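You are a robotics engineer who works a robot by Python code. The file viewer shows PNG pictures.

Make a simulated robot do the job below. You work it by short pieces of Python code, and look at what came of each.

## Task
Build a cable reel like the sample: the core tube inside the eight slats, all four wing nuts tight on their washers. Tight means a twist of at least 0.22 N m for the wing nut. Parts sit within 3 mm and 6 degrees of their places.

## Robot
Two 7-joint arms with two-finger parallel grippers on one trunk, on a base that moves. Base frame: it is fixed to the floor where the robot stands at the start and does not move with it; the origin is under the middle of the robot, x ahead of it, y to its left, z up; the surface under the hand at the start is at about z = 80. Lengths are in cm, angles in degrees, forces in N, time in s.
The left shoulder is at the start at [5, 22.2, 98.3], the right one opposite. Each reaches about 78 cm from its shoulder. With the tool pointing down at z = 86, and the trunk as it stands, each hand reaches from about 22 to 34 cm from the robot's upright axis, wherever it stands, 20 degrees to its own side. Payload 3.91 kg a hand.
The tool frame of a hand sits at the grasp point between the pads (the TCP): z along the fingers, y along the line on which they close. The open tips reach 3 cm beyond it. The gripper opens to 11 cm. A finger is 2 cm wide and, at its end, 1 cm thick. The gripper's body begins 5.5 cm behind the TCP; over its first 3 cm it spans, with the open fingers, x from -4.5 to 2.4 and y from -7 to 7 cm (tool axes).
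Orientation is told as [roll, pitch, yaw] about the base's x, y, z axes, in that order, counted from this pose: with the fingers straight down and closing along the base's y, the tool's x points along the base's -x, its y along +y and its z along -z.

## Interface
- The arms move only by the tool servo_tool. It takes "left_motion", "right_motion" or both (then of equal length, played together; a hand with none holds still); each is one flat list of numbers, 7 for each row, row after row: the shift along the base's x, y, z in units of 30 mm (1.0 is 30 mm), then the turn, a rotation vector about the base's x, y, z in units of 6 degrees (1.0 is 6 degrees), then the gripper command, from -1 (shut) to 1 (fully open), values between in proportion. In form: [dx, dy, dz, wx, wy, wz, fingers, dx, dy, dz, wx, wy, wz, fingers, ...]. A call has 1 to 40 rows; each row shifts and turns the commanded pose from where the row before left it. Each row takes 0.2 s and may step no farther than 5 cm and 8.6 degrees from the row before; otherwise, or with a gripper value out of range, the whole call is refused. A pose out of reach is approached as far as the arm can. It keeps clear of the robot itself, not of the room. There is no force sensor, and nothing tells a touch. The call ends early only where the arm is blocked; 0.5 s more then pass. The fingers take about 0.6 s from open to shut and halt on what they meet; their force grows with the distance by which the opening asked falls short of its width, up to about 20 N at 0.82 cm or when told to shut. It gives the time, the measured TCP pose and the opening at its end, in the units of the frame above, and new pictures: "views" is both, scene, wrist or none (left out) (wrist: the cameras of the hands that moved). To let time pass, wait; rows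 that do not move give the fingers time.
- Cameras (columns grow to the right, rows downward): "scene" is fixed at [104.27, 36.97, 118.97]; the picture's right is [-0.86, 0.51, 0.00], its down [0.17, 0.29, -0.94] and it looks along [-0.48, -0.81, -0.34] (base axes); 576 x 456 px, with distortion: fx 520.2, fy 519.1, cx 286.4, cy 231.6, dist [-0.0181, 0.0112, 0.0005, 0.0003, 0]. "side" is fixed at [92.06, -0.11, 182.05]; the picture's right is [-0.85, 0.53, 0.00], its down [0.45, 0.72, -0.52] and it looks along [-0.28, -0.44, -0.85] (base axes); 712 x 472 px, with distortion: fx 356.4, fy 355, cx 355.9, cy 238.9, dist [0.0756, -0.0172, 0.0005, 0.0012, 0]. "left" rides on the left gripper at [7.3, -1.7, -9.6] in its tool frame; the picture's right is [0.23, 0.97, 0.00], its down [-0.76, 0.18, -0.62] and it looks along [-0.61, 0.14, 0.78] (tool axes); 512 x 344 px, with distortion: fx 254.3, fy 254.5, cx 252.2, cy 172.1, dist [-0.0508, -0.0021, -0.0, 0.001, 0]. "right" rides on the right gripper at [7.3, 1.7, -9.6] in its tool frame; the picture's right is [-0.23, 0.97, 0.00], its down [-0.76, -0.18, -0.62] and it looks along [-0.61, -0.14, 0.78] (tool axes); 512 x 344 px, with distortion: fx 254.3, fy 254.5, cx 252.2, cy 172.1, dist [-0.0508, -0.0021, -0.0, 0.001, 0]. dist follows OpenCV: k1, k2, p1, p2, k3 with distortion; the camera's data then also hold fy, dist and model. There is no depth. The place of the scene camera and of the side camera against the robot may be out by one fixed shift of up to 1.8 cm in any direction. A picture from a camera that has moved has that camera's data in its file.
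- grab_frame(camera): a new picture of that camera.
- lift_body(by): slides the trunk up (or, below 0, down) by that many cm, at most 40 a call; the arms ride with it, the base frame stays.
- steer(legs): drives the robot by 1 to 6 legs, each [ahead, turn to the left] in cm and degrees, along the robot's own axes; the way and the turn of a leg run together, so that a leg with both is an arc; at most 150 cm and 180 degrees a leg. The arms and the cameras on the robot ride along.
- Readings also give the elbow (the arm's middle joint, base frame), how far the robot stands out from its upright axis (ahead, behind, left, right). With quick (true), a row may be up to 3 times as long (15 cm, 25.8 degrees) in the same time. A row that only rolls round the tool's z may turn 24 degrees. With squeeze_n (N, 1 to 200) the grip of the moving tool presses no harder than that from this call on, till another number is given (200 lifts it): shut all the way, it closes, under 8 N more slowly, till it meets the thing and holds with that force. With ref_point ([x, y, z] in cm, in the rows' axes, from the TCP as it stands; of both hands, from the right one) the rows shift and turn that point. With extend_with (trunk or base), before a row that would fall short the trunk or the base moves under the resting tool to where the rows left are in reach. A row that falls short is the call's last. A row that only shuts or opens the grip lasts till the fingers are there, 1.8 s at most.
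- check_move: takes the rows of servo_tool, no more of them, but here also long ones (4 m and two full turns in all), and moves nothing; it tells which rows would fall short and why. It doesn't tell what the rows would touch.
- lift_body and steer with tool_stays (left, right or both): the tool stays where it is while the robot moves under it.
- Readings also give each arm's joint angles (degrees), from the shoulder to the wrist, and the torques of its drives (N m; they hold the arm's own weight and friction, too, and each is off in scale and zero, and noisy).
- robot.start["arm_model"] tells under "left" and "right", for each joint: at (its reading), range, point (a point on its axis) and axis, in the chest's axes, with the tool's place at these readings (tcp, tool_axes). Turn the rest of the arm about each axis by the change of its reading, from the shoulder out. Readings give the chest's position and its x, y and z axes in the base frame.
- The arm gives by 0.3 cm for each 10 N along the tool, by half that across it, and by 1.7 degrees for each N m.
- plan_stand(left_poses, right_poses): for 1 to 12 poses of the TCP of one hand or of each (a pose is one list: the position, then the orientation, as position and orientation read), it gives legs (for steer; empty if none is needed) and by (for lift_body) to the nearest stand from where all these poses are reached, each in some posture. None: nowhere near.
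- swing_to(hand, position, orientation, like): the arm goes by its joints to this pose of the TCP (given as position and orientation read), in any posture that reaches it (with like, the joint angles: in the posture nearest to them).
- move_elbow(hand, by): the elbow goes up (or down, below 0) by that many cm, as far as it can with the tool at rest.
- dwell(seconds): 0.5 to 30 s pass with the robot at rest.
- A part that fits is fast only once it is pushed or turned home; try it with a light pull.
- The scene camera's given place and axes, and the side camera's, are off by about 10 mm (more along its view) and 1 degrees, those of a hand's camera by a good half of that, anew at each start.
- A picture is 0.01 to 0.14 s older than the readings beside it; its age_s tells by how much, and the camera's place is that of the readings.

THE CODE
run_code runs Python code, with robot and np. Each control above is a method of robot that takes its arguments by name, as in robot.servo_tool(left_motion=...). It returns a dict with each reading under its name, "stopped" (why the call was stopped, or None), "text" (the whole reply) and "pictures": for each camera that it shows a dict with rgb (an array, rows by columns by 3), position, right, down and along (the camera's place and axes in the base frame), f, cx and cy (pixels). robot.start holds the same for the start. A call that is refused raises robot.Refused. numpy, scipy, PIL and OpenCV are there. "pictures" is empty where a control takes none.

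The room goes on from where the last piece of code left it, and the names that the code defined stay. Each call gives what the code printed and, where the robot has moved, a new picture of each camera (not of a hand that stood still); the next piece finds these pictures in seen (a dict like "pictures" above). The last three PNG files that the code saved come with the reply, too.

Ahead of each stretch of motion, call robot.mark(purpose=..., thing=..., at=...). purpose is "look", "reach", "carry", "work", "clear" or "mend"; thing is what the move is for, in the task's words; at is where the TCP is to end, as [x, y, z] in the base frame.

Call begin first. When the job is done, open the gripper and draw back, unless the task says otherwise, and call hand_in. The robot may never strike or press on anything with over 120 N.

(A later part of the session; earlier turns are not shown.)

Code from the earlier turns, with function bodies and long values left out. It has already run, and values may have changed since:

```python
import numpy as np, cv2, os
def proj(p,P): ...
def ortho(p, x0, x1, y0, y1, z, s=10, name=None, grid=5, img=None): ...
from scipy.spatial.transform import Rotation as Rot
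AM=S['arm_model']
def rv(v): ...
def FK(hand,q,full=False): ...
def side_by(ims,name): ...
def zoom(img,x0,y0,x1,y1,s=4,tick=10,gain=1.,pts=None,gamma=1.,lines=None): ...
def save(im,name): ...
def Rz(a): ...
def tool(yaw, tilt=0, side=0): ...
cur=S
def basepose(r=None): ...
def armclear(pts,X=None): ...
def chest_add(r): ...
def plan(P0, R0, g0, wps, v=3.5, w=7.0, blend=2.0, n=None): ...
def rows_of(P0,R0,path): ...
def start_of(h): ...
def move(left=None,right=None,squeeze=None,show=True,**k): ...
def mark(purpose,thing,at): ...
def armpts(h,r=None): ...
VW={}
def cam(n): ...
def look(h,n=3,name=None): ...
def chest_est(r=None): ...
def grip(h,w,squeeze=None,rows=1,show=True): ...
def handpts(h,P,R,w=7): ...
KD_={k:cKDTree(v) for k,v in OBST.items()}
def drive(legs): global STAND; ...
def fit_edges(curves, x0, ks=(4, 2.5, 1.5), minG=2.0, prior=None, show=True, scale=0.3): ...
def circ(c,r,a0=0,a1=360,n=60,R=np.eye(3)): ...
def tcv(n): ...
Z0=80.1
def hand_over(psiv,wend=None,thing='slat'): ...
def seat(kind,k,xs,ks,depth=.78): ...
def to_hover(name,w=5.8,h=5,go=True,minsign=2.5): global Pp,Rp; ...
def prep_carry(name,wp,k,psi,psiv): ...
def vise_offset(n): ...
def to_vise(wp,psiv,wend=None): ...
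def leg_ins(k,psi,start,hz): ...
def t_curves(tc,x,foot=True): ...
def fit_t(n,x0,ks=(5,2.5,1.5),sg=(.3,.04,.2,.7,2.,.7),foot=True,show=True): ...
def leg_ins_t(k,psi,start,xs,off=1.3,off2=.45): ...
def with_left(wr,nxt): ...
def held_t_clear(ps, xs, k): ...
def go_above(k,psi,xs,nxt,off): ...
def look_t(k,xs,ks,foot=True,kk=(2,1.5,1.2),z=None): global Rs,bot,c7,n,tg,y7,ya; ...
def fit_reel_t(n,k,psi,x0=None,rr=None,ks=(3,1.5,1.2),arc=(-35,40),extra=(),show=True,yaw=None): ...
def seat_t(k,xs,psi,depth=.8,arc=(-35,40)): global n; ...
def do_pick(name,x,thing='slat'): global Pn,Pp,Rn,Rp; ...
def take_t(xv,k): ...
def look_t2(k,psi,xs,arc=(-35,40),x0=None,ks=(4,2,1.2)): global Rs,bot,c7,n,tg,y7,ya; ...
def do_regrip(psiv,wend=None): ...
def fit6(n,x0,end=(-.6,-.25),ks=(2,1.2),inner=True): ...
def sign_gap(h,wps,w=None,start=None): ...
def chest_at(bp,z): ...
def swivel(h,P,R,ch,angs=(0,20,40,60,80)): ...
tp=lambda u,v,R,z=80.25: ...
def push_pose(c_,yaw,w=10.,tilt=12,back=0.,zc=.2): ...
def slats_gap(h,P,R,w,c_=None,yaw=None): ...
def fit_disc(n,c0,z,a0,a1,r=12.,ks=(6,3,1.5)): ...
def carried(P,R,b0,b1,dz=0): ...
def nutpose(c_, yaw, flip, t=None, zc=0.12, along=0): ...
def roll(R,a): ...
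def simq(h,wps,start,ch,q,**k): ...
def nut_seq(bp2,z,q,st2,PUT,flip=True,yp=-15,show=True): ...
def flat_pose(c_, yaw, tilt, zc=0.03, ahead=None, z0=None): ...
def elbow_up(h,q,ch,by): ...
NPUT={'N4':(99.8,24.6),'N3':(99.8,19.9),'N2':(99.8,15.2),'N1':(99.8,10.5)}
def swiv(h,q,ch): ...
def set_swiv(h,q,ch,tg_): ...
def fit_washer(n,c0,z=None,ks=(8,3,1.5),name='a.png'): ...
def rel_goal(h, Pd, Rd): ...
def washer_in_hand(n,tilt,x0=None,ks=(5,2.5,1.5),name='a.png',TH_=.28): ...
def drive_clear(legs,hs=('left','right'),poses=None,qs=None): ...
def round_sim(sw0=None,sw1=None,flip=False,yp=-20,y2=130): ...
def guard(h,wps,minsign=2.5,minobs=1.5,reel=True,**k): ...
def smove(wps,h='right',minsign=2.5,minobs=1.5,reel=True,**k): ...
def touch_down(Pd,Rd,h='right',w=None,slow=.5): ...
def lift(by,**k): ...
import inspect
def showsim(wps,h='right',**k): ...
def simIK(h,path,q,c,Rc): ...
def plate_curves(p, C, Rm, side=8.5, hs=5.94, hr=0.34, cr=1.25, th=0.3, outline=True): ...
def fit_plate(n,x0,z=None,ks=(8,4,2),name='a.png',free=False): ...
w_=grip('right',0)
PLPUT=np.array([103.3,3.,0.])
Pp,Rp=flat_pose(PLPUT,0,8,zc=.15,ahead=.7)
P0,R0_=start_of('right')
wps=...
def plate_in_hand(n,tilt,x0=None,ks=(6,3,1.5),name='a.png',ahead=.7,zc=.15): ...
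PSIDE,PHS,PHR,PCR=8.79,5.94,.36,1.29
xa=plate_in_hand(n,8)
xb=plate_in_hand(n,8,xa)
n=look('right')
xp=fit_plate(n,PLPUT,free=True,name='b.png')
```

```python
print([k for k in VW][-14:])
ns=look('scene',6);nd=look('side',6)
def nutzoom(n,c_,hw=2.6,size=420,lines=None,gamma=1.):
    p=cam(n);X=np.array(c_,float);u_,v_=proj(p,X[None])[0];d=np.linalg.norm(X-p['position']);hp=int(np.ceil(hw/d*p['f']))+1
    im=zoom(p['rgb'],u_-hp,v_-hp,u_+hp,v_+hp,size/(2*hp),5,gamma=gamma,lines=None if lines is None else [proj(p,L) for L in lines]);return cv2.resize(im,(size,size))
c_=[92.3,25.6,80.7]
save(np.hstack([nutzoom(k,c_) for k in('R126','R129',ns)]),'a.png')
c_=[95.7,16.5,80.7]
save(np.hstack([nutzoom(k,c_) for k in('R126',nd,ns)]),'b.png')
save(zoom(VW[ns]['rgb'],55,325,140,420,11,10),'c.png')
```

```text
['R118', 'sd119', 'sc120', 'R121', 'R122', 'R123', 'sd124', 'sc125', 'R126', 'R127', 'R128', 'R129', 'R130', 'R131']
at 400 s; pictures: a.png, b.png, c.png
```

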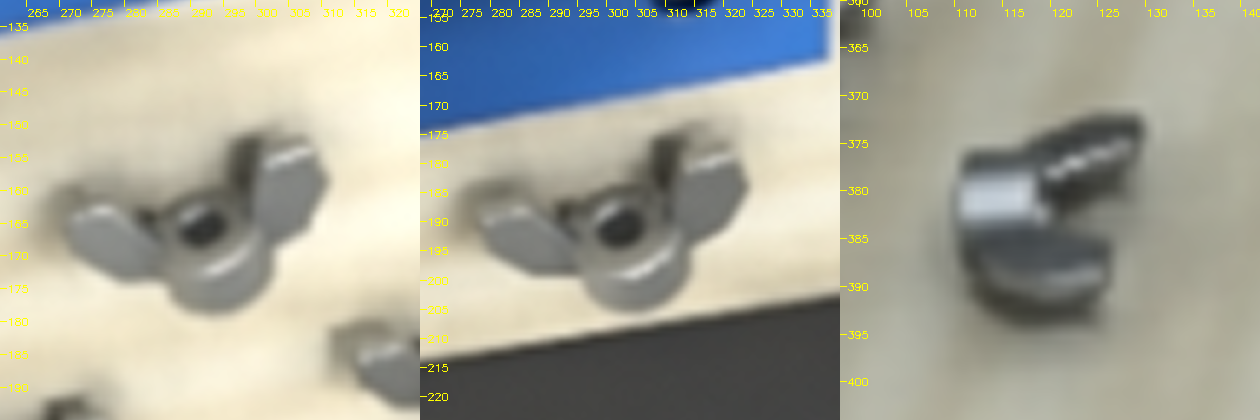

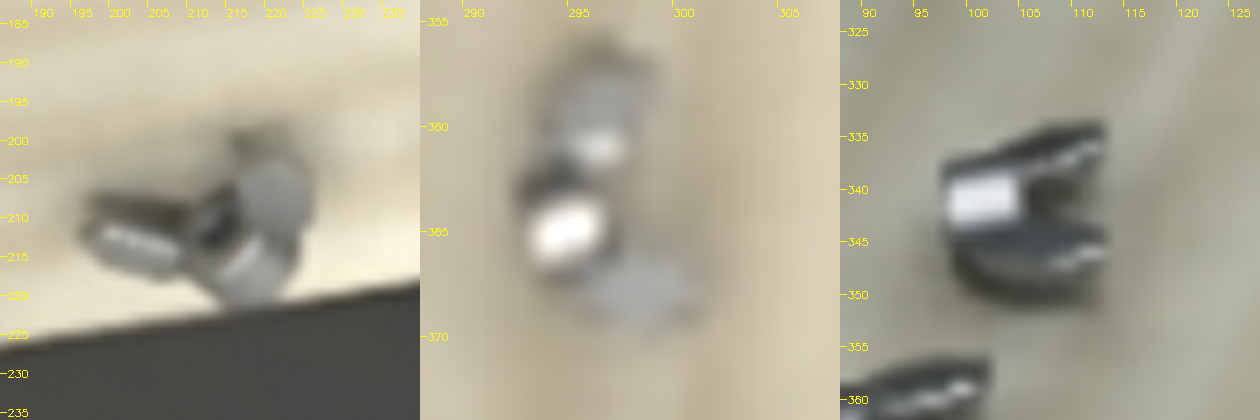

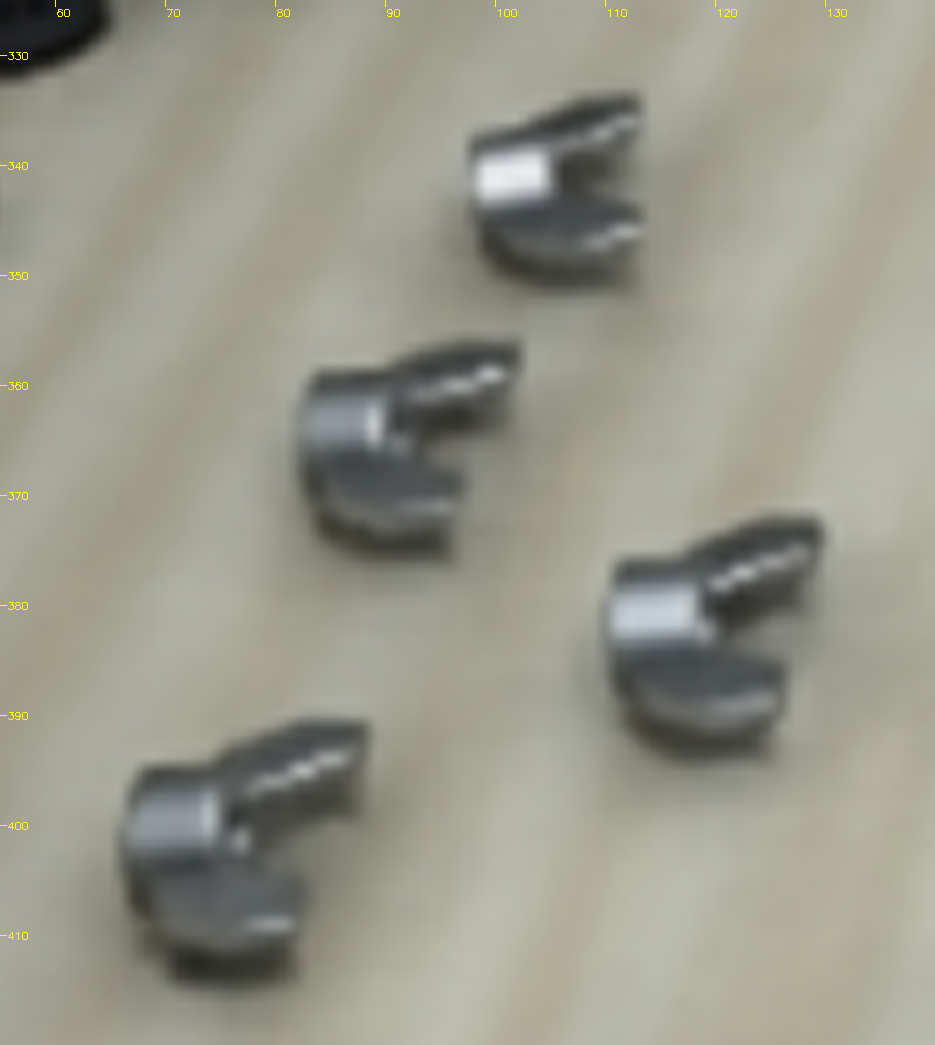

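```python
side_by([ortho(cam(k),90,95,23,28.2,Z0+.8,80,grid=1) for k in('R126','R129',ns)],'a.png')
side_by([ortho(cam(k),93.5,99,14,31,Z0+.8,70,grid=1) for k in('R126',)],'b.png')
side_by([ortho(cam(k),93.5,99,14,31,Z0+.8,70,grid=1) for k in(ns,)],'c.png')
```

```text
at 400 s; pictures: a.png, b.png, c.png
```

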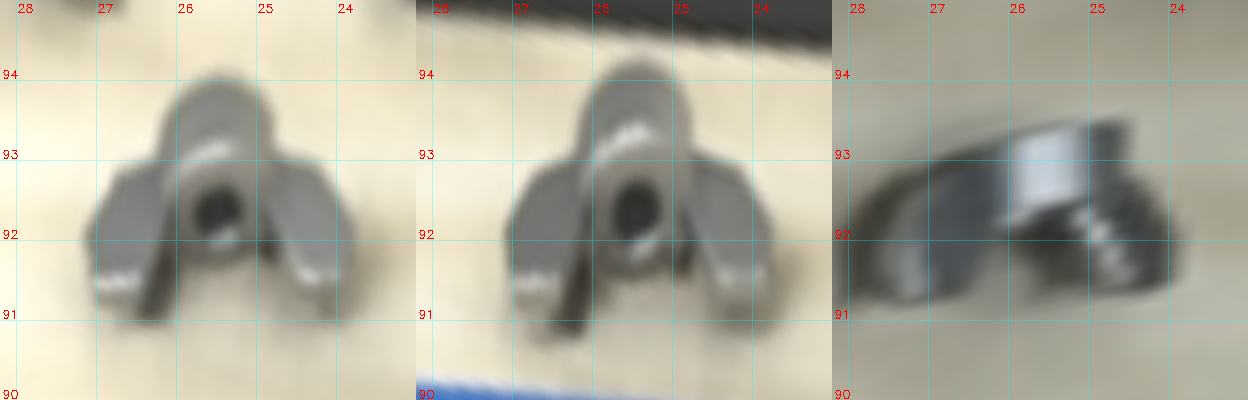

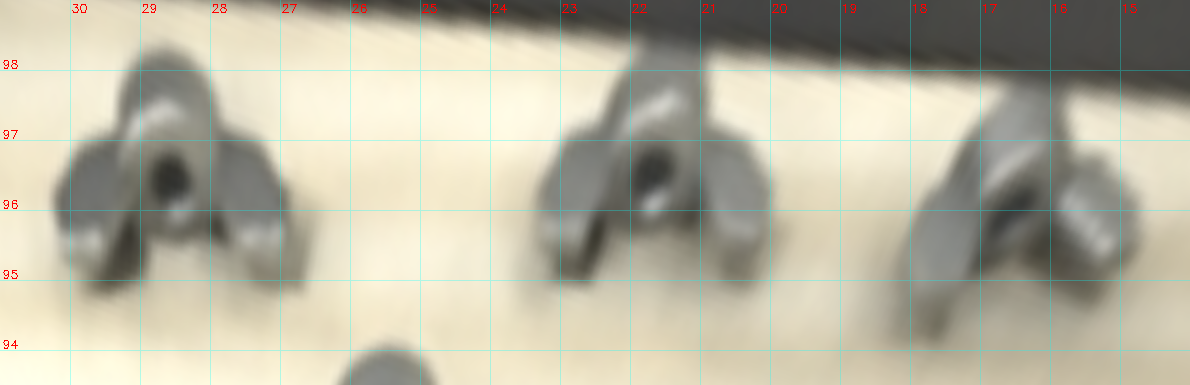

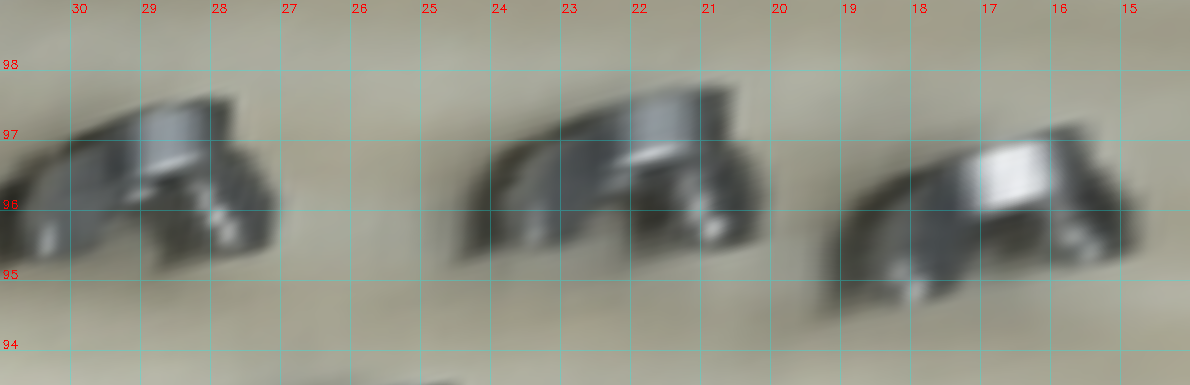

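```python
NUT={'N4':(92.0,25.45,0),'N3':(96.1,28.55,0),'N2':(96.15,21.7,0),'N1':(95.4,16.4,11)}
WING=np.array([(.68,.35),(1.3,.62),(1.68,1.4),(1.5,1.95),(1.1,2.05),(.7,1.1)])
def nut_lines(C,Rm,t=.17):
    L=[circ(C+Rm[:,2]*z,r,0,366,40,Rm)[0] for z,r in((0,.7),(.95,.62),(.95,.3))]
    for s in(-1,1):
        for y in(-t,t): L.append(C+np.array([[s*a,y,b] for a,b in np.vstack([WING,WING[:1]])])@Rm.T)
    return L
def lying(c_):
    Rm=Rz(c_[2])@np.array([[0,1,0],[0,0,-1],[-1,0,0.]]).T
    return np.r_[c_[:2],Z0+.68]-Rm[:,2]*1.4,Rm
C,Rm=lying(NUT['N4']);print(np.linalg.det(Rm))
save(np.hstack([nutzoom(k,C+Rm[:,2],lines=nut_lines(C,Rm)) for k in('R126','R129',ns)]),'a.png')
Pd,Rd=nutpose(NUT['N4'][:2],0,False,zc=.15,along=-.4)
P0,R0_=start_of('right')
wps=[(P0+[0,0,2.],None,None,.7),(P0+[-1,3,5.],None,8.),(np.array([97,17,88.]),tool(0,20),5.),(Pd+[0,0,2.5],Rd,4.8)]
guard('right',wps)
Pp,Rp=nutpose(NPUT['N4'],-20,True,zc=.45)
w2=wps+[(Pd,Rd,None),(Pd+[0,0,5],Rd,None)]+[(Pd+[0,0,5]+(Pp+[0,0,4]-Pd-[0,0,5])*f,roll(Rz(-20*f)@tool(0,42+6*f),-180*f),None) for f in(.25,.5,.75,1)]+[(Pp,Rp,None)]
guard('right',w2);showsim(w2)
```

```text
1.0
 guard 11 rows; arm-sign 4.2 err 0.02 {'sign': 13.6, 'wall': 3.0, 'reel': 3.14} zmin 80.6 q [-19, 74, -12, 99, 22, -70, 110] sw 11 q6min 22.0
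 guard 38 rows; arm-sign 1.7 err 0.02 {'sign': 12.7, 'wall': 3.0, 'reel': 3.15} zmin 80.4 q [17, 67, -44, 70, 25, -73, -65] sw 7 q6min 23.0
[103.1   3.1  83.7] [  4  90 -74  45 152 -40   7] 0.0 69
[102.8   4.   85.5] [  4  94 -73  50 149 -40  10] 0.0 68
[102.    6.1  87.3] [  4  99 -70  59 143 -37  18] 0.0 66
[100.8   9.   88. ] [  0 102 -64  68 133 -33  30] 0.0 64
[99.3 12.1 88. ] [ -8 104 -56  76 119 -27  47] 0.02 63
[97.8 15.2 88. ] [-19 107 -45  82 103 -24  68] 0.01 64
[96.  18.1 87.6] [-29 110 -35  89  77 -23  99] 0.0 65
[94.  20.9 86.8] [-30 104 -26  95  52 -37 119] 0.0 54
[92.  23.4 86. ] [-34  88  -8  98  36 -57 116] 0.01 30
[90.7 25.  84.8] [-20  75 -13  98  23 -68 110] 0.01 12
[90.4 25.4 85.3] [-19  74 -13  99  22 -70 110] 0.0 11
[90.5 25.4 87.2] [-22  79 -11 101  26 -70 110] 0.01 15
[90.8 25.4 87.9] [-22  81 -11 102  28 -70 106] 0.0 17
[91.1 25.4 87.9] [-20  81 -13 101  28 -71  98] 0.0 16
[91.5 25.4 87.9] [-17  81 -15 100  28 -71  90] 0.0 16
[91.8 25.4 87.8] [-15  80 -17  99  28 -71  83] 0.0 16
[92.1 25.4 87.8] [-14  80 -18  98  28 -72  76] 0.02 15
[92.5 25.4 87.7] [-12  80 -20  97  28 -72  68] 0.0 15
[92.8 25.3 87.7] [-10  79 -21  96  28 -72  60] 0.0 14
[93.1 25.3 87.7] [ -8  79 -23  95  28 -73  53] 0.0 14
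[93.5 25.3 87.6] [ -6  79 -24  94  28 -73  45] 0.02 14
[93.8 25.3 87.6] [ -5  78 -25  93  28 -73  38] 0.02 13
[94.2 25.3 87.6] [ -3  78 -27  92  28 -74  30] 0.02 13
[94.5 25.3 87.5] [ -1  78 -28  91  28 -74  23] 0.02 13
[94.8 25.3 87.5] [  0  77 -29  90  28 -74  15] 0.02 12
[95.2 25.2 87.5] [  2  77 -30  89  29 -74   8] 0.02 12
[95.5 25.2 87.4] [  4  77 -32  88  29 -75   0] 0.02 11
[95.8 25.2 87.4] [  5  76 -33  87  29 -75  -7] 0.02 11
[96.2 25.2 87.4] [  7  76 -34  86  28 -75 -15] 0.01 11
[96.5 25.2 87.3] [  8  75 -35  85  28 -75 -22] 0.02 11
[96.8 25.2 87.3] [ 10  75 -36  83  29 -76 -30] 0.02 10
[97.2 25.2 87.3] [ 11  75 -37  82  29 -76 -37] 0.02 10
[97.5 25.1 87.2] [ 13  74 -39  81  29 -76 -45] 0.02 10
[97.8 25.1 87.2] [ 14  74 -40  79  29 -76 -52] 0.02 9
[98.1 25.1 87.1] [ 16  73 -41  78  29 -76 -60] 0.01 9
[98.4 25.1 85.9] [ 17  71 -42  75  27 -75 -64] 0.0 9
[98.4 25.1 84.1] [ 17  68 -43  72  25 -74 -66] 0.0 8
[98.4 25.1 83.1] [ 17  67 -44  70  25 -73 -65] 0.0 7
at 400 s; pictures: a.png
```

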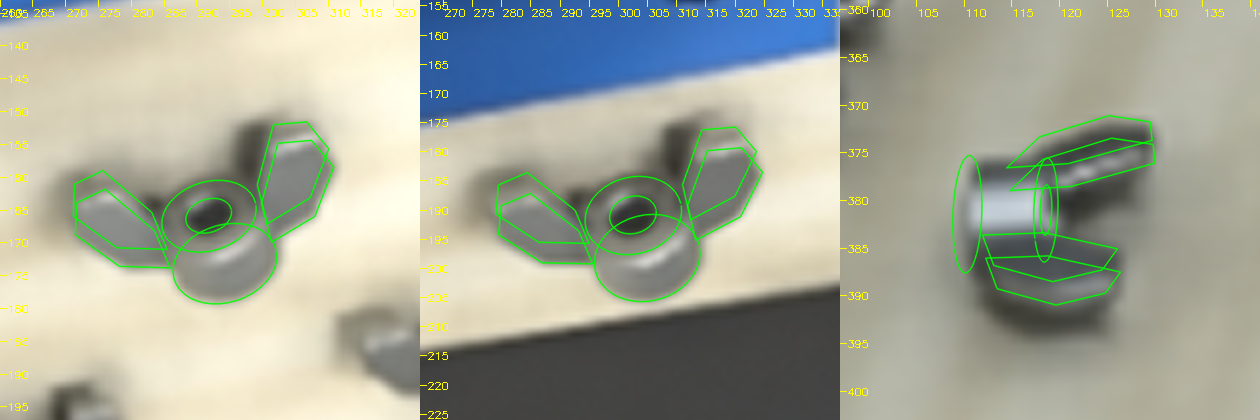

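```python
def nut_carry(Pd,Rd,Pp,Rp,sign,up=4.,down=2.):
    # lift, roll half a turn about the fingers while shifting, arrive above the put
    from scipy.spatial.transform import Slerp
    sl=Slerp([0,1],Rot.from_matrix([Rd,roll(Rp,180)]));A=Pd+[0,0,up];Bp=Pp+[0,0,up]
    return [(Pd+[0,0,1.2],Rd,None,.4),(A,Rd,None)]+[(A+(Bp-A)*f,roll(sl(f).as_matrix(),sign*180*f),None) for f in(.25,.5,.75,1)]+[(Pp+[0,0,down],Rp,None,.7)]
def chain(q,st,seq,ch=None,h='right',**k):
    ch=ch or chest_est()
    for name,wp in seq:
        path=plan(*st,5.,wp,**k);o=simIK(h,path,q,*ch);q=o[-1][0];st=path[-1][:2];Q=np.array([a[0] for a in o])
        X=np.vstack([handpts(h,P,R,max(g,2.)) for P,R,g in path]);ob={k_:round(float(t.query(X)[0].min()),1) for k_,t in KD_.items() if k_ in('sign','wall')}
        print(name,len(path),'arm-sign',min(armclear(a[2]) for a in o),'err',round(max(a[1] for a in o),2),ob,'reel',min(slats_gap(h,P,R,max(g,2.)) for P,R,g in path),'zmin',X[:,2].min().round(1),'q',q.round().astype(int).tolist(),'sw',swiv(h,q,ch),'maxstep',np.abs(np.diff(Q,axis=0)).max().round() if len(Q)>1 else 0)
    return q,st
ch=chest_est();q1_,st1,_,_,_=simq('right',wps,start_of('right'),ch,cur['right_joint angles'])
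def nutseq():
    seq=[];flip=False;prev=None
    for k in('N4','N3','N2','N1'):
        Pd,Rd=nutpose(NUT[k][:2],NUT[k][2],flip,zc=.15,along=-.4);Pp,Rp=nutpose(NPUT[k],-20,not flip,zc=.45)
        pre=[] if prev is None else [(prev[0]-prev[1][:,2]*2+[0,0,1.5],prev[1],None),(Pd+[0,0,3.],Rd,None)]
        seq+=[(k+' pick',pre+[(Pd,Rd,None)]),(k+' put',nut_carry(Pd,Rd,Pp,Rp,1 if flip else -1)+[(Pp,Rp,None)])];prev=(Pp,Rp);flip=not flip
    return seq
for sw in(45,65,80):
    print('--',sw);chain(set_swiv('right',q1_,ch,sw),st1,nutseq(),w=8.3)
```

```text
-- 45
N4 pick 3 arm-sign 5.0 err 0.02 {'sign': 13.9, 'wall': 16.4} reel 17.09 zmin 80.1 q [91, 76, -147, 95, 31, -57, 138] sw 45 maxstep 4.0
N4 put 26 arm-sign 5.0 err 0.02 {'sign': 13.3, 'wall': 7.3} reel 14.01 zmin 80.4 q [85, 64, -146, 70, 54, -55, -42] sw 56 maxstep 9.0
N3 pick 7 arm-sign 6.1 err 0.01 {'sign': 17.6, 'wall': 7.6} reel 19.42 zmin 80.1 q [87, 68, -147, 84, 33, -54, -39] sw 51 maxstep 6.0
N3 put 29 arm-sign 6.1 err 0.01 {'sign': 16.6, 'wall': 7.2} reel 13.52 zmin 80.4 q [78, 78, -130, 76, 48, -54, 129] sw 45 maxstep 7.0
N2 pick 7 arm-sign 7.5 err 0.01 {'sign': 17.7, 'wall': 7.5} reel 13.35 zmin 80.1 q [79, 85, -133, 91, 28, -51, 130] sw 43 maxstep 6.0
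N2 put 26 arm-sign 7.5 err 0.02 {'sign': 16.8, 'wall': 7.2} reel 7.26 zmin 80.4 q [75, 83, -132, 82, 37, -57, -41] sw 49 maxstep 8.0
N1 pick 8 arm-sign 6.1 err 0.02 {'sign': 17.0, 'wall': 7.6} reel 6.02 zmin 80.1 q [75, 94, -137, 98, 1, -49, -38] sw 53 maxstep 8.0
N1 put 30 arm-sign 5.9 err 0.02 {'sign': 16.2, 'wall': 7.2} reel 1.63 zmin 80.4 q [92, 93, -147, 84, 38, -50, 131] sw 47 maxstep 12.0
-- 65
N4 pick 3 arm-sign 5.0 err 0.02 {'sign': 13.9, 'wall': 16.4} reel 17.09 zmin 80.1 q [91, 76, -147, 95, 31, -57, 138] sw 45 maxstep 4.0
N4 put 26 arm-sign 5.0 err 0.02 {'sign': 13.3, 'wall': 7.3} reel 14.01 zmin 80.4 q [85, 64, -146, 70, 54, -55, -42] sw 56 maxstep 9.0
N3 pick 7 arm-sign 6.1 err 0.01 {'sign': 17.6, 'wall': 7.6} reel 19.42 zmin 80.1 q [87, 68, -147, 84, 33, -54, -39] sw 51 maxstep 6.0
N3 put 29 arm-sign 6.1 err 0.01 {'sign': 16.6, 'wall': 7.2} reel 13.52 zmin 80.4 q [78, 78, -130, 76, 48, -54, 129] sw 45 maxstep 7.0
N2 pick 7 arm-sign 7.5 err 0.01 {'sign': 17.7, 'wall': 7.5} reel 13.35 zmin 80.1 q [79, 85, -133, 91, 28, -51, 130] sw 43 maxstep 6.0
N2 put 26 arm-sign 7.5 err 0.02 {'sign': 16.8, 'wall': 7.2} reel 7.26 zmin 80.4 q [75, 83, -132, 82, 37, -57, -41] sw 49 maxstep 8.0
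N1 pick 8 arm-sign 6.1 err 0.02 {'sign': 17.0, 'wall': 7.6} reel 6.02 zmin 80.1 q [75, 94, -137, 98, 1, -49, -38] sw 53 maxstep 8.0
N1 put 30 arm-sign 5.9 err 0.02 {'sign': 16.2, 'wall': 7.2} reel 1.63 zmin 80.4 q [92, 93, -147, 84, 38, -50, 131] sw 47 maxstep 12.0
-- 80
N4 pick 3 arm-sign 5.0 err 0.02 {'sign': 13.9, 'wall': 16.4} reel 17.09 zmin 80.1 q [91, 76, -147, 95, 31, -57, 138] sw 45 maxstep 4.0
N4 put 26 arm-sign 5.0 err 0.02 {'sign': 13.3, 'wall': 7.3} reel 14.01 zmin 80.4 q [85, 64, -146, 70, 54, -55, -42] sw 56 maxstep 9.0
N3 pick 7 arm-sign 6.1 err 0.01 {'sign': 17.6, 'wall': 7.6} reel 19.42 zmin 80.1 q [87, 68, -147, 84, 33, -54, -39] sw 51 maxstep 6.0
N3 put 29 arm-sign 6.1 err 0.01 {'sign': 16.6, 'wall': 7.2} reel 13.52 zmin 80.4 q [78, 78, -130, 76, 48, -54, 129] sw 45 maxstep 7.0
N2 pick 7 arm-sign 7.5 err 0.01 {'sign': 17.7, 'wall': 7.5} reel 13.35 zmin 80.1 q [79, 85, -133, 91, 28, -51, 130] sw 43 maxstep 6.0
N2 put 26 arm-sign 7.5 err 0.02 {'sign': 16.8, 'wall': 7.2} reel 7.26 zmin 80.4 q [75, 83, -132, 82, 37, -57, -41] sw 49 maxstep 8.0
N1 pick 8 arm-sign 6.1 err 0.02 {'sign': 17.0, 'wall': 7.6} reel 6.02 zmin 80.1 q [75, 94, -137, 98, 1, -49, -38] sw 53 maxstep 8.0
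N1 put 30 arm-sign 5.9 err 0.02 {'sign': 16.2, 'wall': 7.2} reel 1.63 zmin 80.4 q [92, 93, -147, 84, 38, -50, 131] sw 47 maxstep 12.0
at 400 s; pictures: none, as the robot has not moved
```

```python
for sw in(11,20,28):
    q_=set_swiv('right',q1_,ch,sw);print('--',sw,q_.round(),(FK('right',q_,True)[2]@ch[1].T+ch[0])[3].round(1));chain(q_,st1,nutseq(),w=8.3)
```

```text
-- 11 [-19.  74. -12.  99.  22. -70. 110.] [ 76.3   0.4 113.8]
N4 pick 3 arm-sign 2.1 err 0.02 {'sign': 13.9, 'wall': 16.4} reel 17.09 zmin 80.1 q [-16, 69, -16, 95, 19, -69, 109] sw 7 maxstep 3.0
N4 put 26 arm-sign 1.9 err 0.02 {'sign': 13.3, 'wall': 7.3} reel 14.01 zmin 80.4 q [18, 67, -45, 70, 25, -73, -65] sw 8 maxstep 9.0
N3 pick 7 arm-sign 2.2 err 0.02 {'sign': 17.6, 'wall': 7.6} reel 19.42 zmin 80.1 q [13, 71, -48, 84, 18, -65, -66] sw 14 maxstep 5.0
N3 put 29 arm-sign 2.5 err 0.02 {'sign': 16.6, 'wall': 7.2} reel 13.52 zmin 80.4 q [-7, 70, -18, 76, 29, -69, 109] sw 8 maxstep 8.0
N2 pick 7 arm-sign 3.0 err 0.01 {'sign': 17.7, 'wall': 7.5} reel 13.35 zmin 80.1 q [-24, 79, -17, 91, 24, -57, 115] sw 25 maxstep 7.0
N2 put 26 arm-sign 6.3 err 1.68 {'sign': 16.8, 'wall': 7.2} reel 7.26 zmin 80.4 q [-66, 103, 0, 86, 41, -49, -33] sw 62 maxstep 14.0
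N1 pick 8 arm-sign 6.5 err 1.09 {'sign': 17.0, 'wall': 7.6} reel 6.02 zmin 80.1 q [-48, 97, -23, 98, 0, -48, -25] sw 65 maxstep 12.0
N1 put 30 arm-sign 6.5 err 0.01 {'sign': 16.2, 'wall': 7.2} reel 1.63 zmin 80.4 q [-2, 92, -57, 84, 39, -48, 135] sw 52 maxstep 6.0
-- 20 [ -8.  81. -30.  99.  26. -67. 117.] [ 77.4   2.  116.4]
N4 pick 3 arm-sign 4.4 err 0.01 {'sign': 13.9, 'wall': 16.4} reel 17.09 zmin 80.1 q [-7, 76, -31, 95, 22, -67, 116] sw 16 maxstep 3.0
N4 put 26 arm-sign 2.4 err 0.02 {'sign': 13.3, 'wall': 7.3} reel 14.01 zmin 80.4 q [21, 68, -50, 70, 27, -72, -64] sw 11 maxstep 9.0
N3 pick 7 arm-sign 2.7 err 0.02 {'sign': 17.6, 'wall': 7.6} reel 19.42 zmin 80.1 q [17, 72, -53, 84, 19, -65, -64] sw 16 maxstep 5.0
N3 put 29 arm-sign 3.7 err 0.02 {'sign': 16.6, 'wall': 7.2} reel 13.52 zmin 80.4 q [-1, 74, -30, 76, 33, -66, 114] sw 16 maxstep 8.0
N2 pick 7 arm-sign 4.6 err 0.01 {'sign': 17.7, 'wall': 7.5} reel 13.35 zmin 80.1 q [-12, 83, -33, 91, 26, -55, 120] sw 31 maxstep 5.0
N2 put 26 arm-sign 5.6 err 0.01 {'sign': 16.8, 'wall': 7.2} reel 7.26 zmin 80.4 q [-17, 79, -25, 82, 28, -65, -55] sw 27 maxstep 9.0
N1 pick 8 arm-sign 6.3 err 0.01 {'sign': 17.0, 'wall': 7.6} reel 6.02 zmin 80.1 q [-31, 94, -37, 98, 1, -48, -30] sw 61 maxstep 9.0
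N1 put 30 arm-sign 6.4 err 0.01 {'sign': 16.2, 'wall': 7.2} reel 1.63 zmin 80.4 q [3, 92, -62, 84, 39, -48, 134] sw 51 maxstep 6.0
-- 28 [ 29.  85. -72.  99.  28. -65. 123.] [ 78.    3.8 118.7]
N4 pick 3 arm-sign 4.9 err 0.01 {'sign': 13.9, 'wall': 16.4} reel 17.09 zmin 80.1 q [28, 81, -73, 95, 26, -63, 125] sw 28 maxstep 2.0
N4 put 26 arm-sign 4.7 err 0.02 {'sign': 13.3, 'wall': 7.3} reel 14.01 zmin 80.4 q [41, 72, -80, 70, 35, -68, -56] sw 24 maxstep 9.0
N3 pick 7 arm-sign 5.0 err 0.02 {'sign': 17.6, 'wall': 7.6} reel 19.42 zmin 80.1 q [40, 75, -83, 84, 23, -62, -57] sw 27 maxstep 5.0
N3 put 29 arm-sign 5.6 err 0.02 {'sign': 16.6, 'wall': 7.2} reel 13.52 zmin 80.4 q [30, 80, -72, 76, 41, -61, 122] sw 30 maxstep 8.0
N2 pick 7 arm-sign 6.9 err 0.02 {'sign': 17.7, 'wall': 7.5} reel 13.35 zmin 80.1 q [26, 86, -75, 91, 27, -53, 125] sw 37 maxstep 5.0
N2 put 26 arm-sign 7.3 err 0.02 {'sign': 16.8, 'wall': 7.2} reel 7.26 zmin 80.4 q [24, 84, -74, 82, 33, -61, -47] sw 40 maxstep 8.0
N1 pick 8 arm-sign 6.3 err 0.02 {'sign': 17.0, 'wall': 7.6} reel 6.02 zmin 80.1 q [17, 92, -82, 98, 1, -48, -34] sw 57 maxstep 8.0
N1 put 30 arm-sign 6.3 err 0.02 {'sign': 16.2, 'wall': 7.2} reel 1.63 zmin 80.4 q [38, 91, -95, 84, 39, -49, 133] sw 50 maxstep 7.0
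at 400 s; pictures: none, as the robot has not moved
```

```python
Pd,Rd=nutpose(NUT['N4'][:2],0,False,zc=.15,along=-.4)
mark('reach','wing nut',Pd)
wps[-1]=(Pd+[0,0,3.],Rd,4.8)
smove(wps)
print('sw',swiv('right',cur['right_joint angles'],chest_est()),'arm-sign',armclear(armpts('right')))
n=look('right');print(n);C,Rm=lying(NUT['N4'])
save(np.hstack([nutzoom(n,C+Rm[:,2],size=600,lines=l) for l in(None,nut_lines(C,Rm))]),'a.png')
```

```text
guard 11 rows; arm-sign 4.3 err 0.02 {'sign': 13.4, 'wall': 3.0, 'reel': 3.14} zmin 80.6 q [-20, 75, -11, 100, 23, -70, 111] sw 11 q6min 22.0
  r at [90.45 25.57 85.96] err [ 0.03  0.12 -0.  ] [-0.   0.2  0.2] w 4.75 q [-62.2, 108.3, 5.1, 100.3, 35.4, -54.5, 140.9] el [ 78.2  10.5 125. ]
  t 403.3 rows 11 chest z 122.04
sw 52 arm-sign 4.9
R134
at 403 s; pictures: scene, right, side, a.png
```

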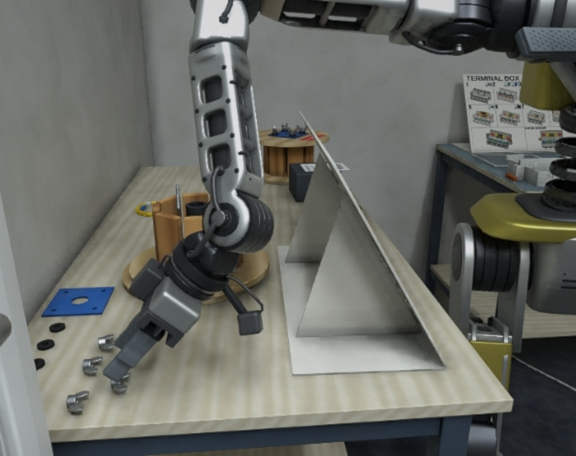

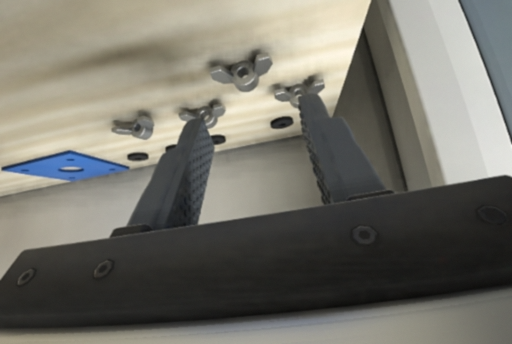

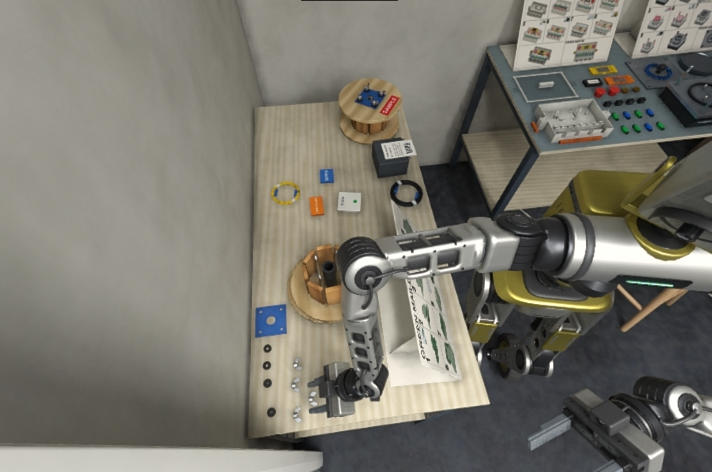

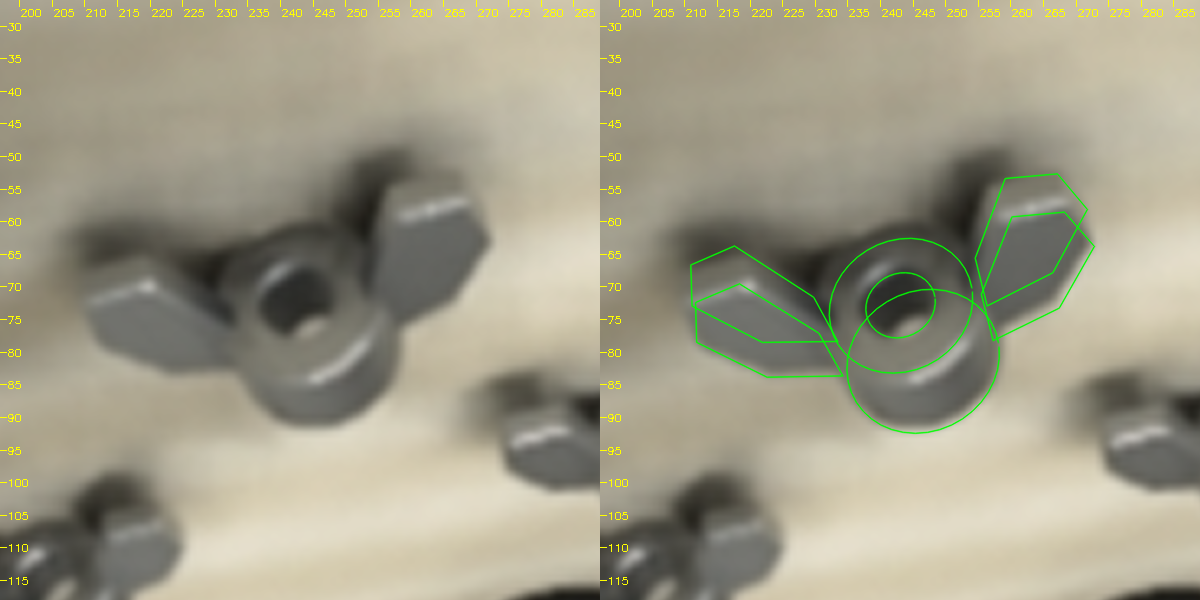

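```python
NUT['N4']=(92.0,25.4,0)
ch=chest_est();chain(np.array(cur['right_joint angles']),start_of('right'),nutseq(),w=8.3)
sq=nutseq();path=plan(*start_of('right'),4.8,sq[0][1]+sq[1][1],w=8.3);print(len(path))
print(robot.check_move(right_motion=rows_of(*start_of('right'),path))['text'])
p=cam(n);side_by([ortho(p,90,99,13.5,31,Z0+.85,68,grid=1)],'b.png')
```

```text
N4 pick 3 arm-sign 4.9 err 1.55 {'sign': 13.7, 'wall': 16.4} reel 17.04 zmin 80.1 q [-65, 114, 0, 99, 34, -47, 150] sw 63 maxstep 8.0
N4 put 26 arm-sign 4.7 err 4.62 {'sign': 13.3, 'wall': 7.3} reel 13.99 zmin 80.4 q [-66, 116, 0, 84, 55, -44, -35] sw 66 maxstep 13.0
N3 pick 7 arm-sign 6.7 err 4.08 {'sign': 17.6, 'wall': 7.6} reel 19.42 zmin 80.1 q [-66, 117, 0, 92, 35, -44, -31] sw 65 maxstep 7.0
N3 put 29 arm-sign 6.4 err 3.46 {'sign': 16.6, 'wall': 7.2} reel 13.52 zmin 80.4 q [-66, 110, 0, 82, 55, -42, 140] sw 64 maxstep 15.0
N2 pick 7 arm-sign 7.7 err 1.49 {'sign': 17.7, 'wall': 7.5} reel 13.35 zmin 80.1 q [-65, 106, 0, 92, 30, -44, 144] sw 60 maxstep 9.0
N2 put 26 arm-sign 7.7 err 1.43 {'sign': 16.8, 'wall': 7.2} reel 7.26 zmin 80.4 q [-66, 104, 0, 86, 41, -50, -33] sw 62 maxstep 12.0
N1 pick 8 arm-sign 6.5 err 0.84 {'sign': 17.0, 'wall': 7.6} reel 6.02 zmin 80.1 q [-46, 98, -25, 99, 1, -48, -24] sw 66 maxstep 11.0
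N1 put 30 arm-sign 6.5 err 0.01 {'sign': 16.2, 'wall': 7.2} reel 1.63 zmin 80.4 q [0, 92, -58, 85, 39, -48, 135] sw 52 maxstep 6.0
26
right hand would fall short: row 2, 19, 20, 22, 23, 24, 25, 26 (row 2: joint 1 at its end (1 is at the shoulder); short by 0.8 cm and 0.0 degrees; another posture of the arm reaches the last pose; with extend_with the robot looks for a place from which the rows are in reach)
at 403 s; pictures: scene, side, b.png
```

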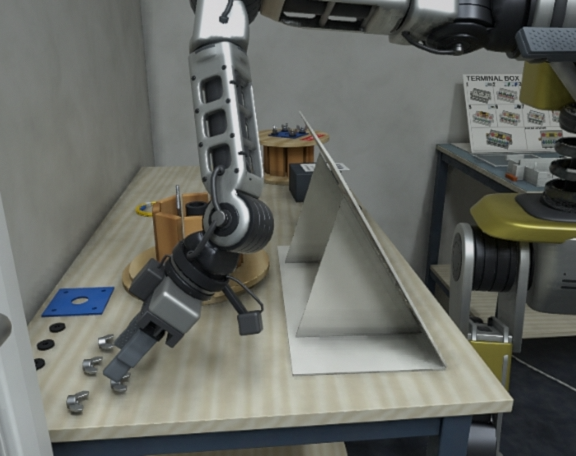

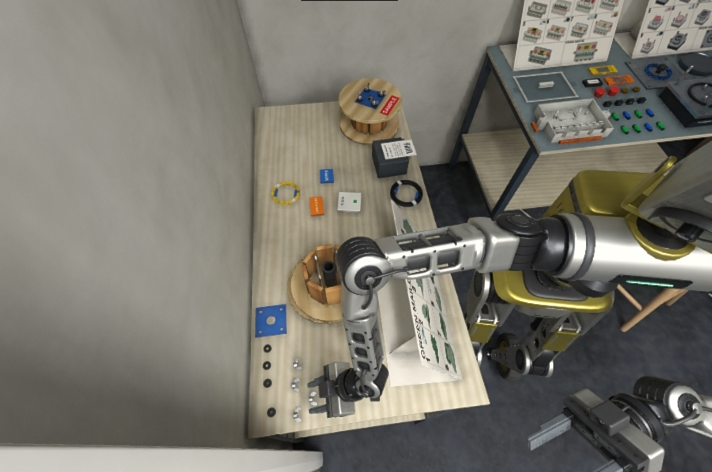

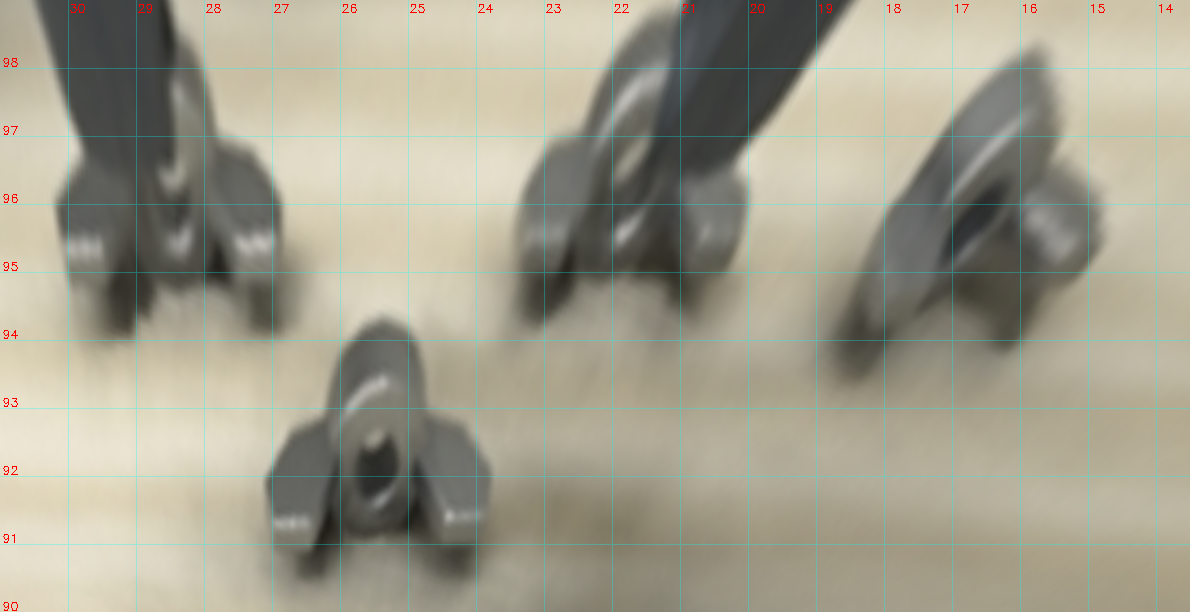

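```python
q0=np.array(cur['right_joint angles'])
p_,r_,pt,ax=FK('right',q0,True);print('axis1',(ch[1]@ax[0]).round(2),'sh',(pt[1]@ch[1].T+ch[0]).round(1))
def selfmotion(h,q,ch,s,n=200):
    P_,R_,pt,_=FK(h,np.array(q,float),True);q=np.array(q,float);rg=np.array(AM[h]['range']);out=[];prev=None
    for i in range(n):
        p_,r_,pt,ax=FK(h,q,True);J=np.vstack([np.cross(ax,p_-pt).T,ax.T*20]);nv=np.linalg.svd(J)[2][-1]
        if prev is None: nv*=s*np.sign(((FK(h,q+nv*.5,True)[2][3]-pt[3])@ch[1].T)[2])
        else: nv*=np.sign(nv@prev)
        prev=nv;e=np.r_[P_-p_,Rot.from_matrix(R_@r_.T).as_rotvec()*20];q2=q+nv*2+np.degrees(np.linalg.pinv(J)@e)
        if (q2<rg[:,0]).any() or (q2>rg[:,1]).any(): break
        q=q2;out.append(q.copy())
    return out
for s in(1,-1):
    o=selfmotion('right',q0,ch,s)
    for q in o[::6]+o[-1:]: print(s,q.round().astype(int),swiv('right',q,ch),(FK('right',q,True)[2]@ch[1].T+ch[0])[3].round(1))
```

```text
axis1 [ 0.98 -0.22  0.  ] sh [ 48.7   7.6 122.1]
1 [-62 109   4 100  36 -54 142] 53 [ 78.2  10.9 125. ]
1 [-62 116  -2 100  37 -50 149] 62 [ 77.6  13.7 126.4]
1 [-63 123  -7 100  37 -46 156] 71 [ 76.6  16.6 127.5]
1 [-64 129 -11 100  37 -42 164] 80 [ 75.3  19.5 128.2]
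1 [-66 133 -14 100  37 -39 170] 85 [ 74.4  21.4 128.5]
-1 [-62 107   6 100  35 -55 140] 50 [ 78.3  10.  124.5]
-1 [-65 103  13 100  34 -58 135] 45 [ 78.5   8.3 123.2]
at 403 s; pictures: none, as the robot has not moved
```

```python
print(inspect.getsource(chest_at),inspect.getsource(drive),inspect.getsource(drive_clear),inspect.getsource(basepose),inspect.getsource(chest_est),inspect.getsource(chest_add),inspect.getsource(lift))
bp=basepose();print(bp)
def turn_sim(q,st,bp0,bp1,z,h='right',n=12):
    for f in np.linspace(0,1,n+1)[1:]:
        c_=chest_at(np.array(bp0)+(np.array(bp1)-bp0)*f,z);o=simIK(h,[(*st,5.)],q,*c_);q=o[-1][0]
    return q,c_
for hd in(88,95,102):
    q_,c_=turn_sim(q0,start_of('right'),bp,[bp[0],bp[1],hd],122.04);print('--',hd,q_.round(),swiv('right',q_,c_));chain(q_,start_of('right'),nutseq(),ch=c_,w=8.3)
```

```text
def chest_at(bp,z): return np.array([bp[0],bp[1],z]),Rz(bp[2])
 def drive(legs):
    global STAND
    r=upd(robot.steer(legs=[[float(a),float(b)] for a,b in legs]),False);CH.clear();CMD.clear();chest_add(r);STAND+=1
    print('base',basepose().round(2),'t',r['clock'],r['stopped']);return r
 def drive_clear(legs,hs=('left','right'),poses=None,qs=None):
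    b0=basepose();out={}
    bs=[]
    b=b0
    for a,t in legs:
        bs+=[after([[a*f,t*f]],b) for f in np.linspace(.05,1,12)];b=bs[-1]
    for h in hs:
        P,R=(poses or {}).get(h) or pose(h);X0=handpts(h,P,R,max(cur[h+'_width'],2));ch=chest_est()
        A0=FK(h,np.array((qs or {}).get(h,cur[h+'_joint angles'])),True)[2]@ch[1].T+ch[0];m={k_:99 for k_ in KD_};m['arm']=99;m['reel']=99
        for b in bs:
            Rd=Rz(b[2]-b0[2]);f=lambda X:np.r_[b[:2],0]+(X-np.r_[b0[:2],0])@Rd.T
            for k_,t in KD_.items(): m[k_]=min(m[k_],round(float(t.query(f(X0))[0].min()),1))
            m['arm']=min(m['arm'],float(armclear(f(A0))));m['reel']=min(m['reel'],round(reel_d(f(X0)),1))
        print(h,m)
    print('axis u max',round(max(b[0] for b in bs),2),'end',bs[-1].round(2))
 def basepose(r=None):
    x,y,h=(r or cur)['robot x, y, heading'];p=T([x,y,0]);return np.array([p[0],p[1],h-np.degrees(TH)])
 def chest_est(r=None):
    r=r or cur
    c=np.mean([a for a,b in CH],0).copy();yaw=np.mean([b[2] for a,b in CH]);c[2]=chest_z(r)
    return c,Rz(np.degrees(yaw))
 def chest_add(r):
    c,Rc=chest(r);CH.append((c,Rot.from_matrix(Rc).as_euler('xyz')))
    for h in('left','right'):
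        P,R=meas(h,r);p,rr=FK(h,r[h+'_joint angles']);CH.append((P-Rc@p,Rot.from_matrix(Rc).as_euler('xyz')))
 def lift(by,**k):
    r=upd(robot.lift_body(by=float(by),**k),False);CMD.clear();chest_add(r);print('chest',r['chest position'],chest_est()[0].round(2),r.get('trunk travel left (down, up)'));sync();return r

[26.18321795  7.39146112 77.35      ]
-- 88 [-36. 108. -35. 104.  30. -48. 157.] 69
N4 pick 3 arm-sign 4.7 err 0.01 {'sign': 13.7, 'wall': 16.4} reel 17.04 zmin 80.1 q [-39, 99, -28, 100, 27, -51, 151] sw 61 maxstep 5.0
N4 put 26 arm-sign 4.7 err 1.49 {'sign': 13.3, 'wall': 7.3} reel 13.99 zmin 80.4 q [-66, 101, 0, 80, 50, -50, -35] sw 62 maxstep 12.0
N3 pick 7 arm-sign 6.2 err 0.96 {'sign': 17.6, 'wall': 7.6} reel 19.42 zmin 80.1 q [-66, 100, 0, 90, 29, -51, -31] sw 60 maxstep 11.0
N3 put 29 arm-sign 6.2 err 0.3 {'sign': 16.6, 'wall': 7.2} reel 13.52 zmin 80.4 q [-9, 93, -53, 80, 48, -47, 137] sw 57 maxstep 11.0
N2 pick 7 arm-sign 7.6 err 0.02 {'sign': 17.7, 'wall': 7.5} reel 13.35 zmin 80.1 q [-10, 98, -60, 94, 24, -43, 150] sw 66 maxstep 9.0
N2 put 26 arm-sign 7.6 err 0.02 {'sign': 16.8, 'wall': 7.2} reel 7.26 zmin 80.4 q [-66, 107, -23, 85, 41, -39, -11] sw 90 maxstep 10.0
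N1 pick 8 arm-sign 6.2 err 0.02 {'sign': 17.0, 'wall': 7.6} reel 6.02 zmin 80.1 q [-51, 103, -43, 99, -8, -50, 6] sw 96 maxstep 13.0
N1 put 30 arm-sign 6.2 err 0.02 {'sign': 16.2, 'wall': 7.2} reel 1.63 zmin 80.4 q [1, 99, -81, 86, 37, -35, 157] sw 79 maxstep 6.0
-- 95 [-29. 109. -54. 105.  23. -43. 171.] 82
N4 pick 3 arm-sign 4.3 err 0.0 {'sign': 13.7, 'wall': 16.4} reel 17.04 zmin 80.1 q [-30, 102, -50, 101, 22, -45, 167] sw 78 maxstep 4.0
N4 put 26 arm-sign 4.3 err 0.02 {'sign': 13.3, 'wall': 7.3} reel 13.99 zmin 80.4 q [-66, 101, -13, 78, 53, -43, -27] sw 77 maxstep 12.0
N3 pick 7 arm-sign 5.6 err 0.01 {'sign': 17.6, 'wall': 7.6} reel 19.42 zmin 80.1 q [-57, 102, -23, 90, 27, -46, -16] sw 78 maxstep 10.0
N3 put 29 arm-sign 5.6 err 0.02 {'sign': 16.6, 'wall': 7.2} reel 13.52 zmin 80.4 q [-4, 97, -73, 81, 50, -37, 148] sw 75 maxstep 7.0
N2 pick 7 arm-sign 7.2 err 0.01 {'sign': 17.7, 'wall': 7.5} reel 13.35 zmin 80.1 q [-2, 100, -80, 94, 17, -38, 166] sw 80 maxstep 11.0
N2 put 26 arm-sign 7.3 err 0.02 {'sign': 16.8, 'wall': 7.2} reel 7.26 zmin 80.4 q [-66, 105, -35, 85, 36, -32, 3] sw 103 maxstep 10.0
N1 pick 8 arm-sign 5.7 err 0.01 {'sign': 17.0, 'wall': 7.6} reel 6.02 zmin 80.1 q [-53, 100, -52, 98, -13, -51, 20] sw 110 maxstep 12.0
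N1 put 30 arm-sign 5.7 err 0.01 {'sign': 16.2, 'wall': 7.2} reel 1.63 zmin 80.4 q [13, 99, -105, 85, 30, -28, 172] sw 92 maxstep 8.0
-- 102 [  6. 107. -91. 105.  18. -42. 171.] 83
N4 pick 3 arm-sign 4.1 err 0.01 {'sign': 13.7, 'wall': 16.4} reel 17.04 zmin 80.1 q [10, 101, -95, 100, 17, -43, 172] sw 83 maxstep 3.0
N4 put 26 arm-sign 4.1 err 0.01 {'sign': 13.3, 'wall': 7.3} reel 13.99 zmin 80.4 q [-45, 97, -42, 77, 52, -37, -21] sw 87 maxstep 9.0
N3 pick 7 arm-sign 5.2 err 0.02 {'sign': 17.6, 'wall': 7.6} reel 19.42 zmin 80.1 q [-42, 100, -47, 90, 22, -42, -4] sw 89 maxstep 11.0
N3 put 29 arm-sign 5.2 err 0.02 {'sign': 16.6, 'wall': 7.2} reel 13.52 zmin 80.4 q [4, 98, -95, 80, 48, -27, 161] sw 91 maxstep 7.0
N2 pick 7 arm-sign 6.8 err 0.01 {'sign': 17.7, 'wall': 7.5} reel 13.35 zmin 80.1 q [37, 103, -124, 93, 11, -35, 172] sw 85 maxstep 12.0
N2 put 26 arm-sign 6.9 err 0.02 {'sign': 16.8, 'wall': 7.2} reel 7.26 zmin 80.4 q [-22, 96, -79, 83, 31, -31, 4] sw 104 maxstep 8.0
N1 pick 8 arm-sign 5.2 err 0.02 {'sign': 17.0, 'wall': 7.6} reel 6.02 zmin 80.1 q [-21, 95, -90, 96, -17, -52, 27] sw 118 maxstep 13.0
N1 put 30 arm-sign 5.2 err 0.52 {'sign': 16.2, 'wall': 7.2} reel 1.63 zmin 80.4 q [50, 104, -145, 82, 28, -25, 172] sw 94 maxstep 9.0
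at 403 s; pictures: none, as the robot has not moved
```

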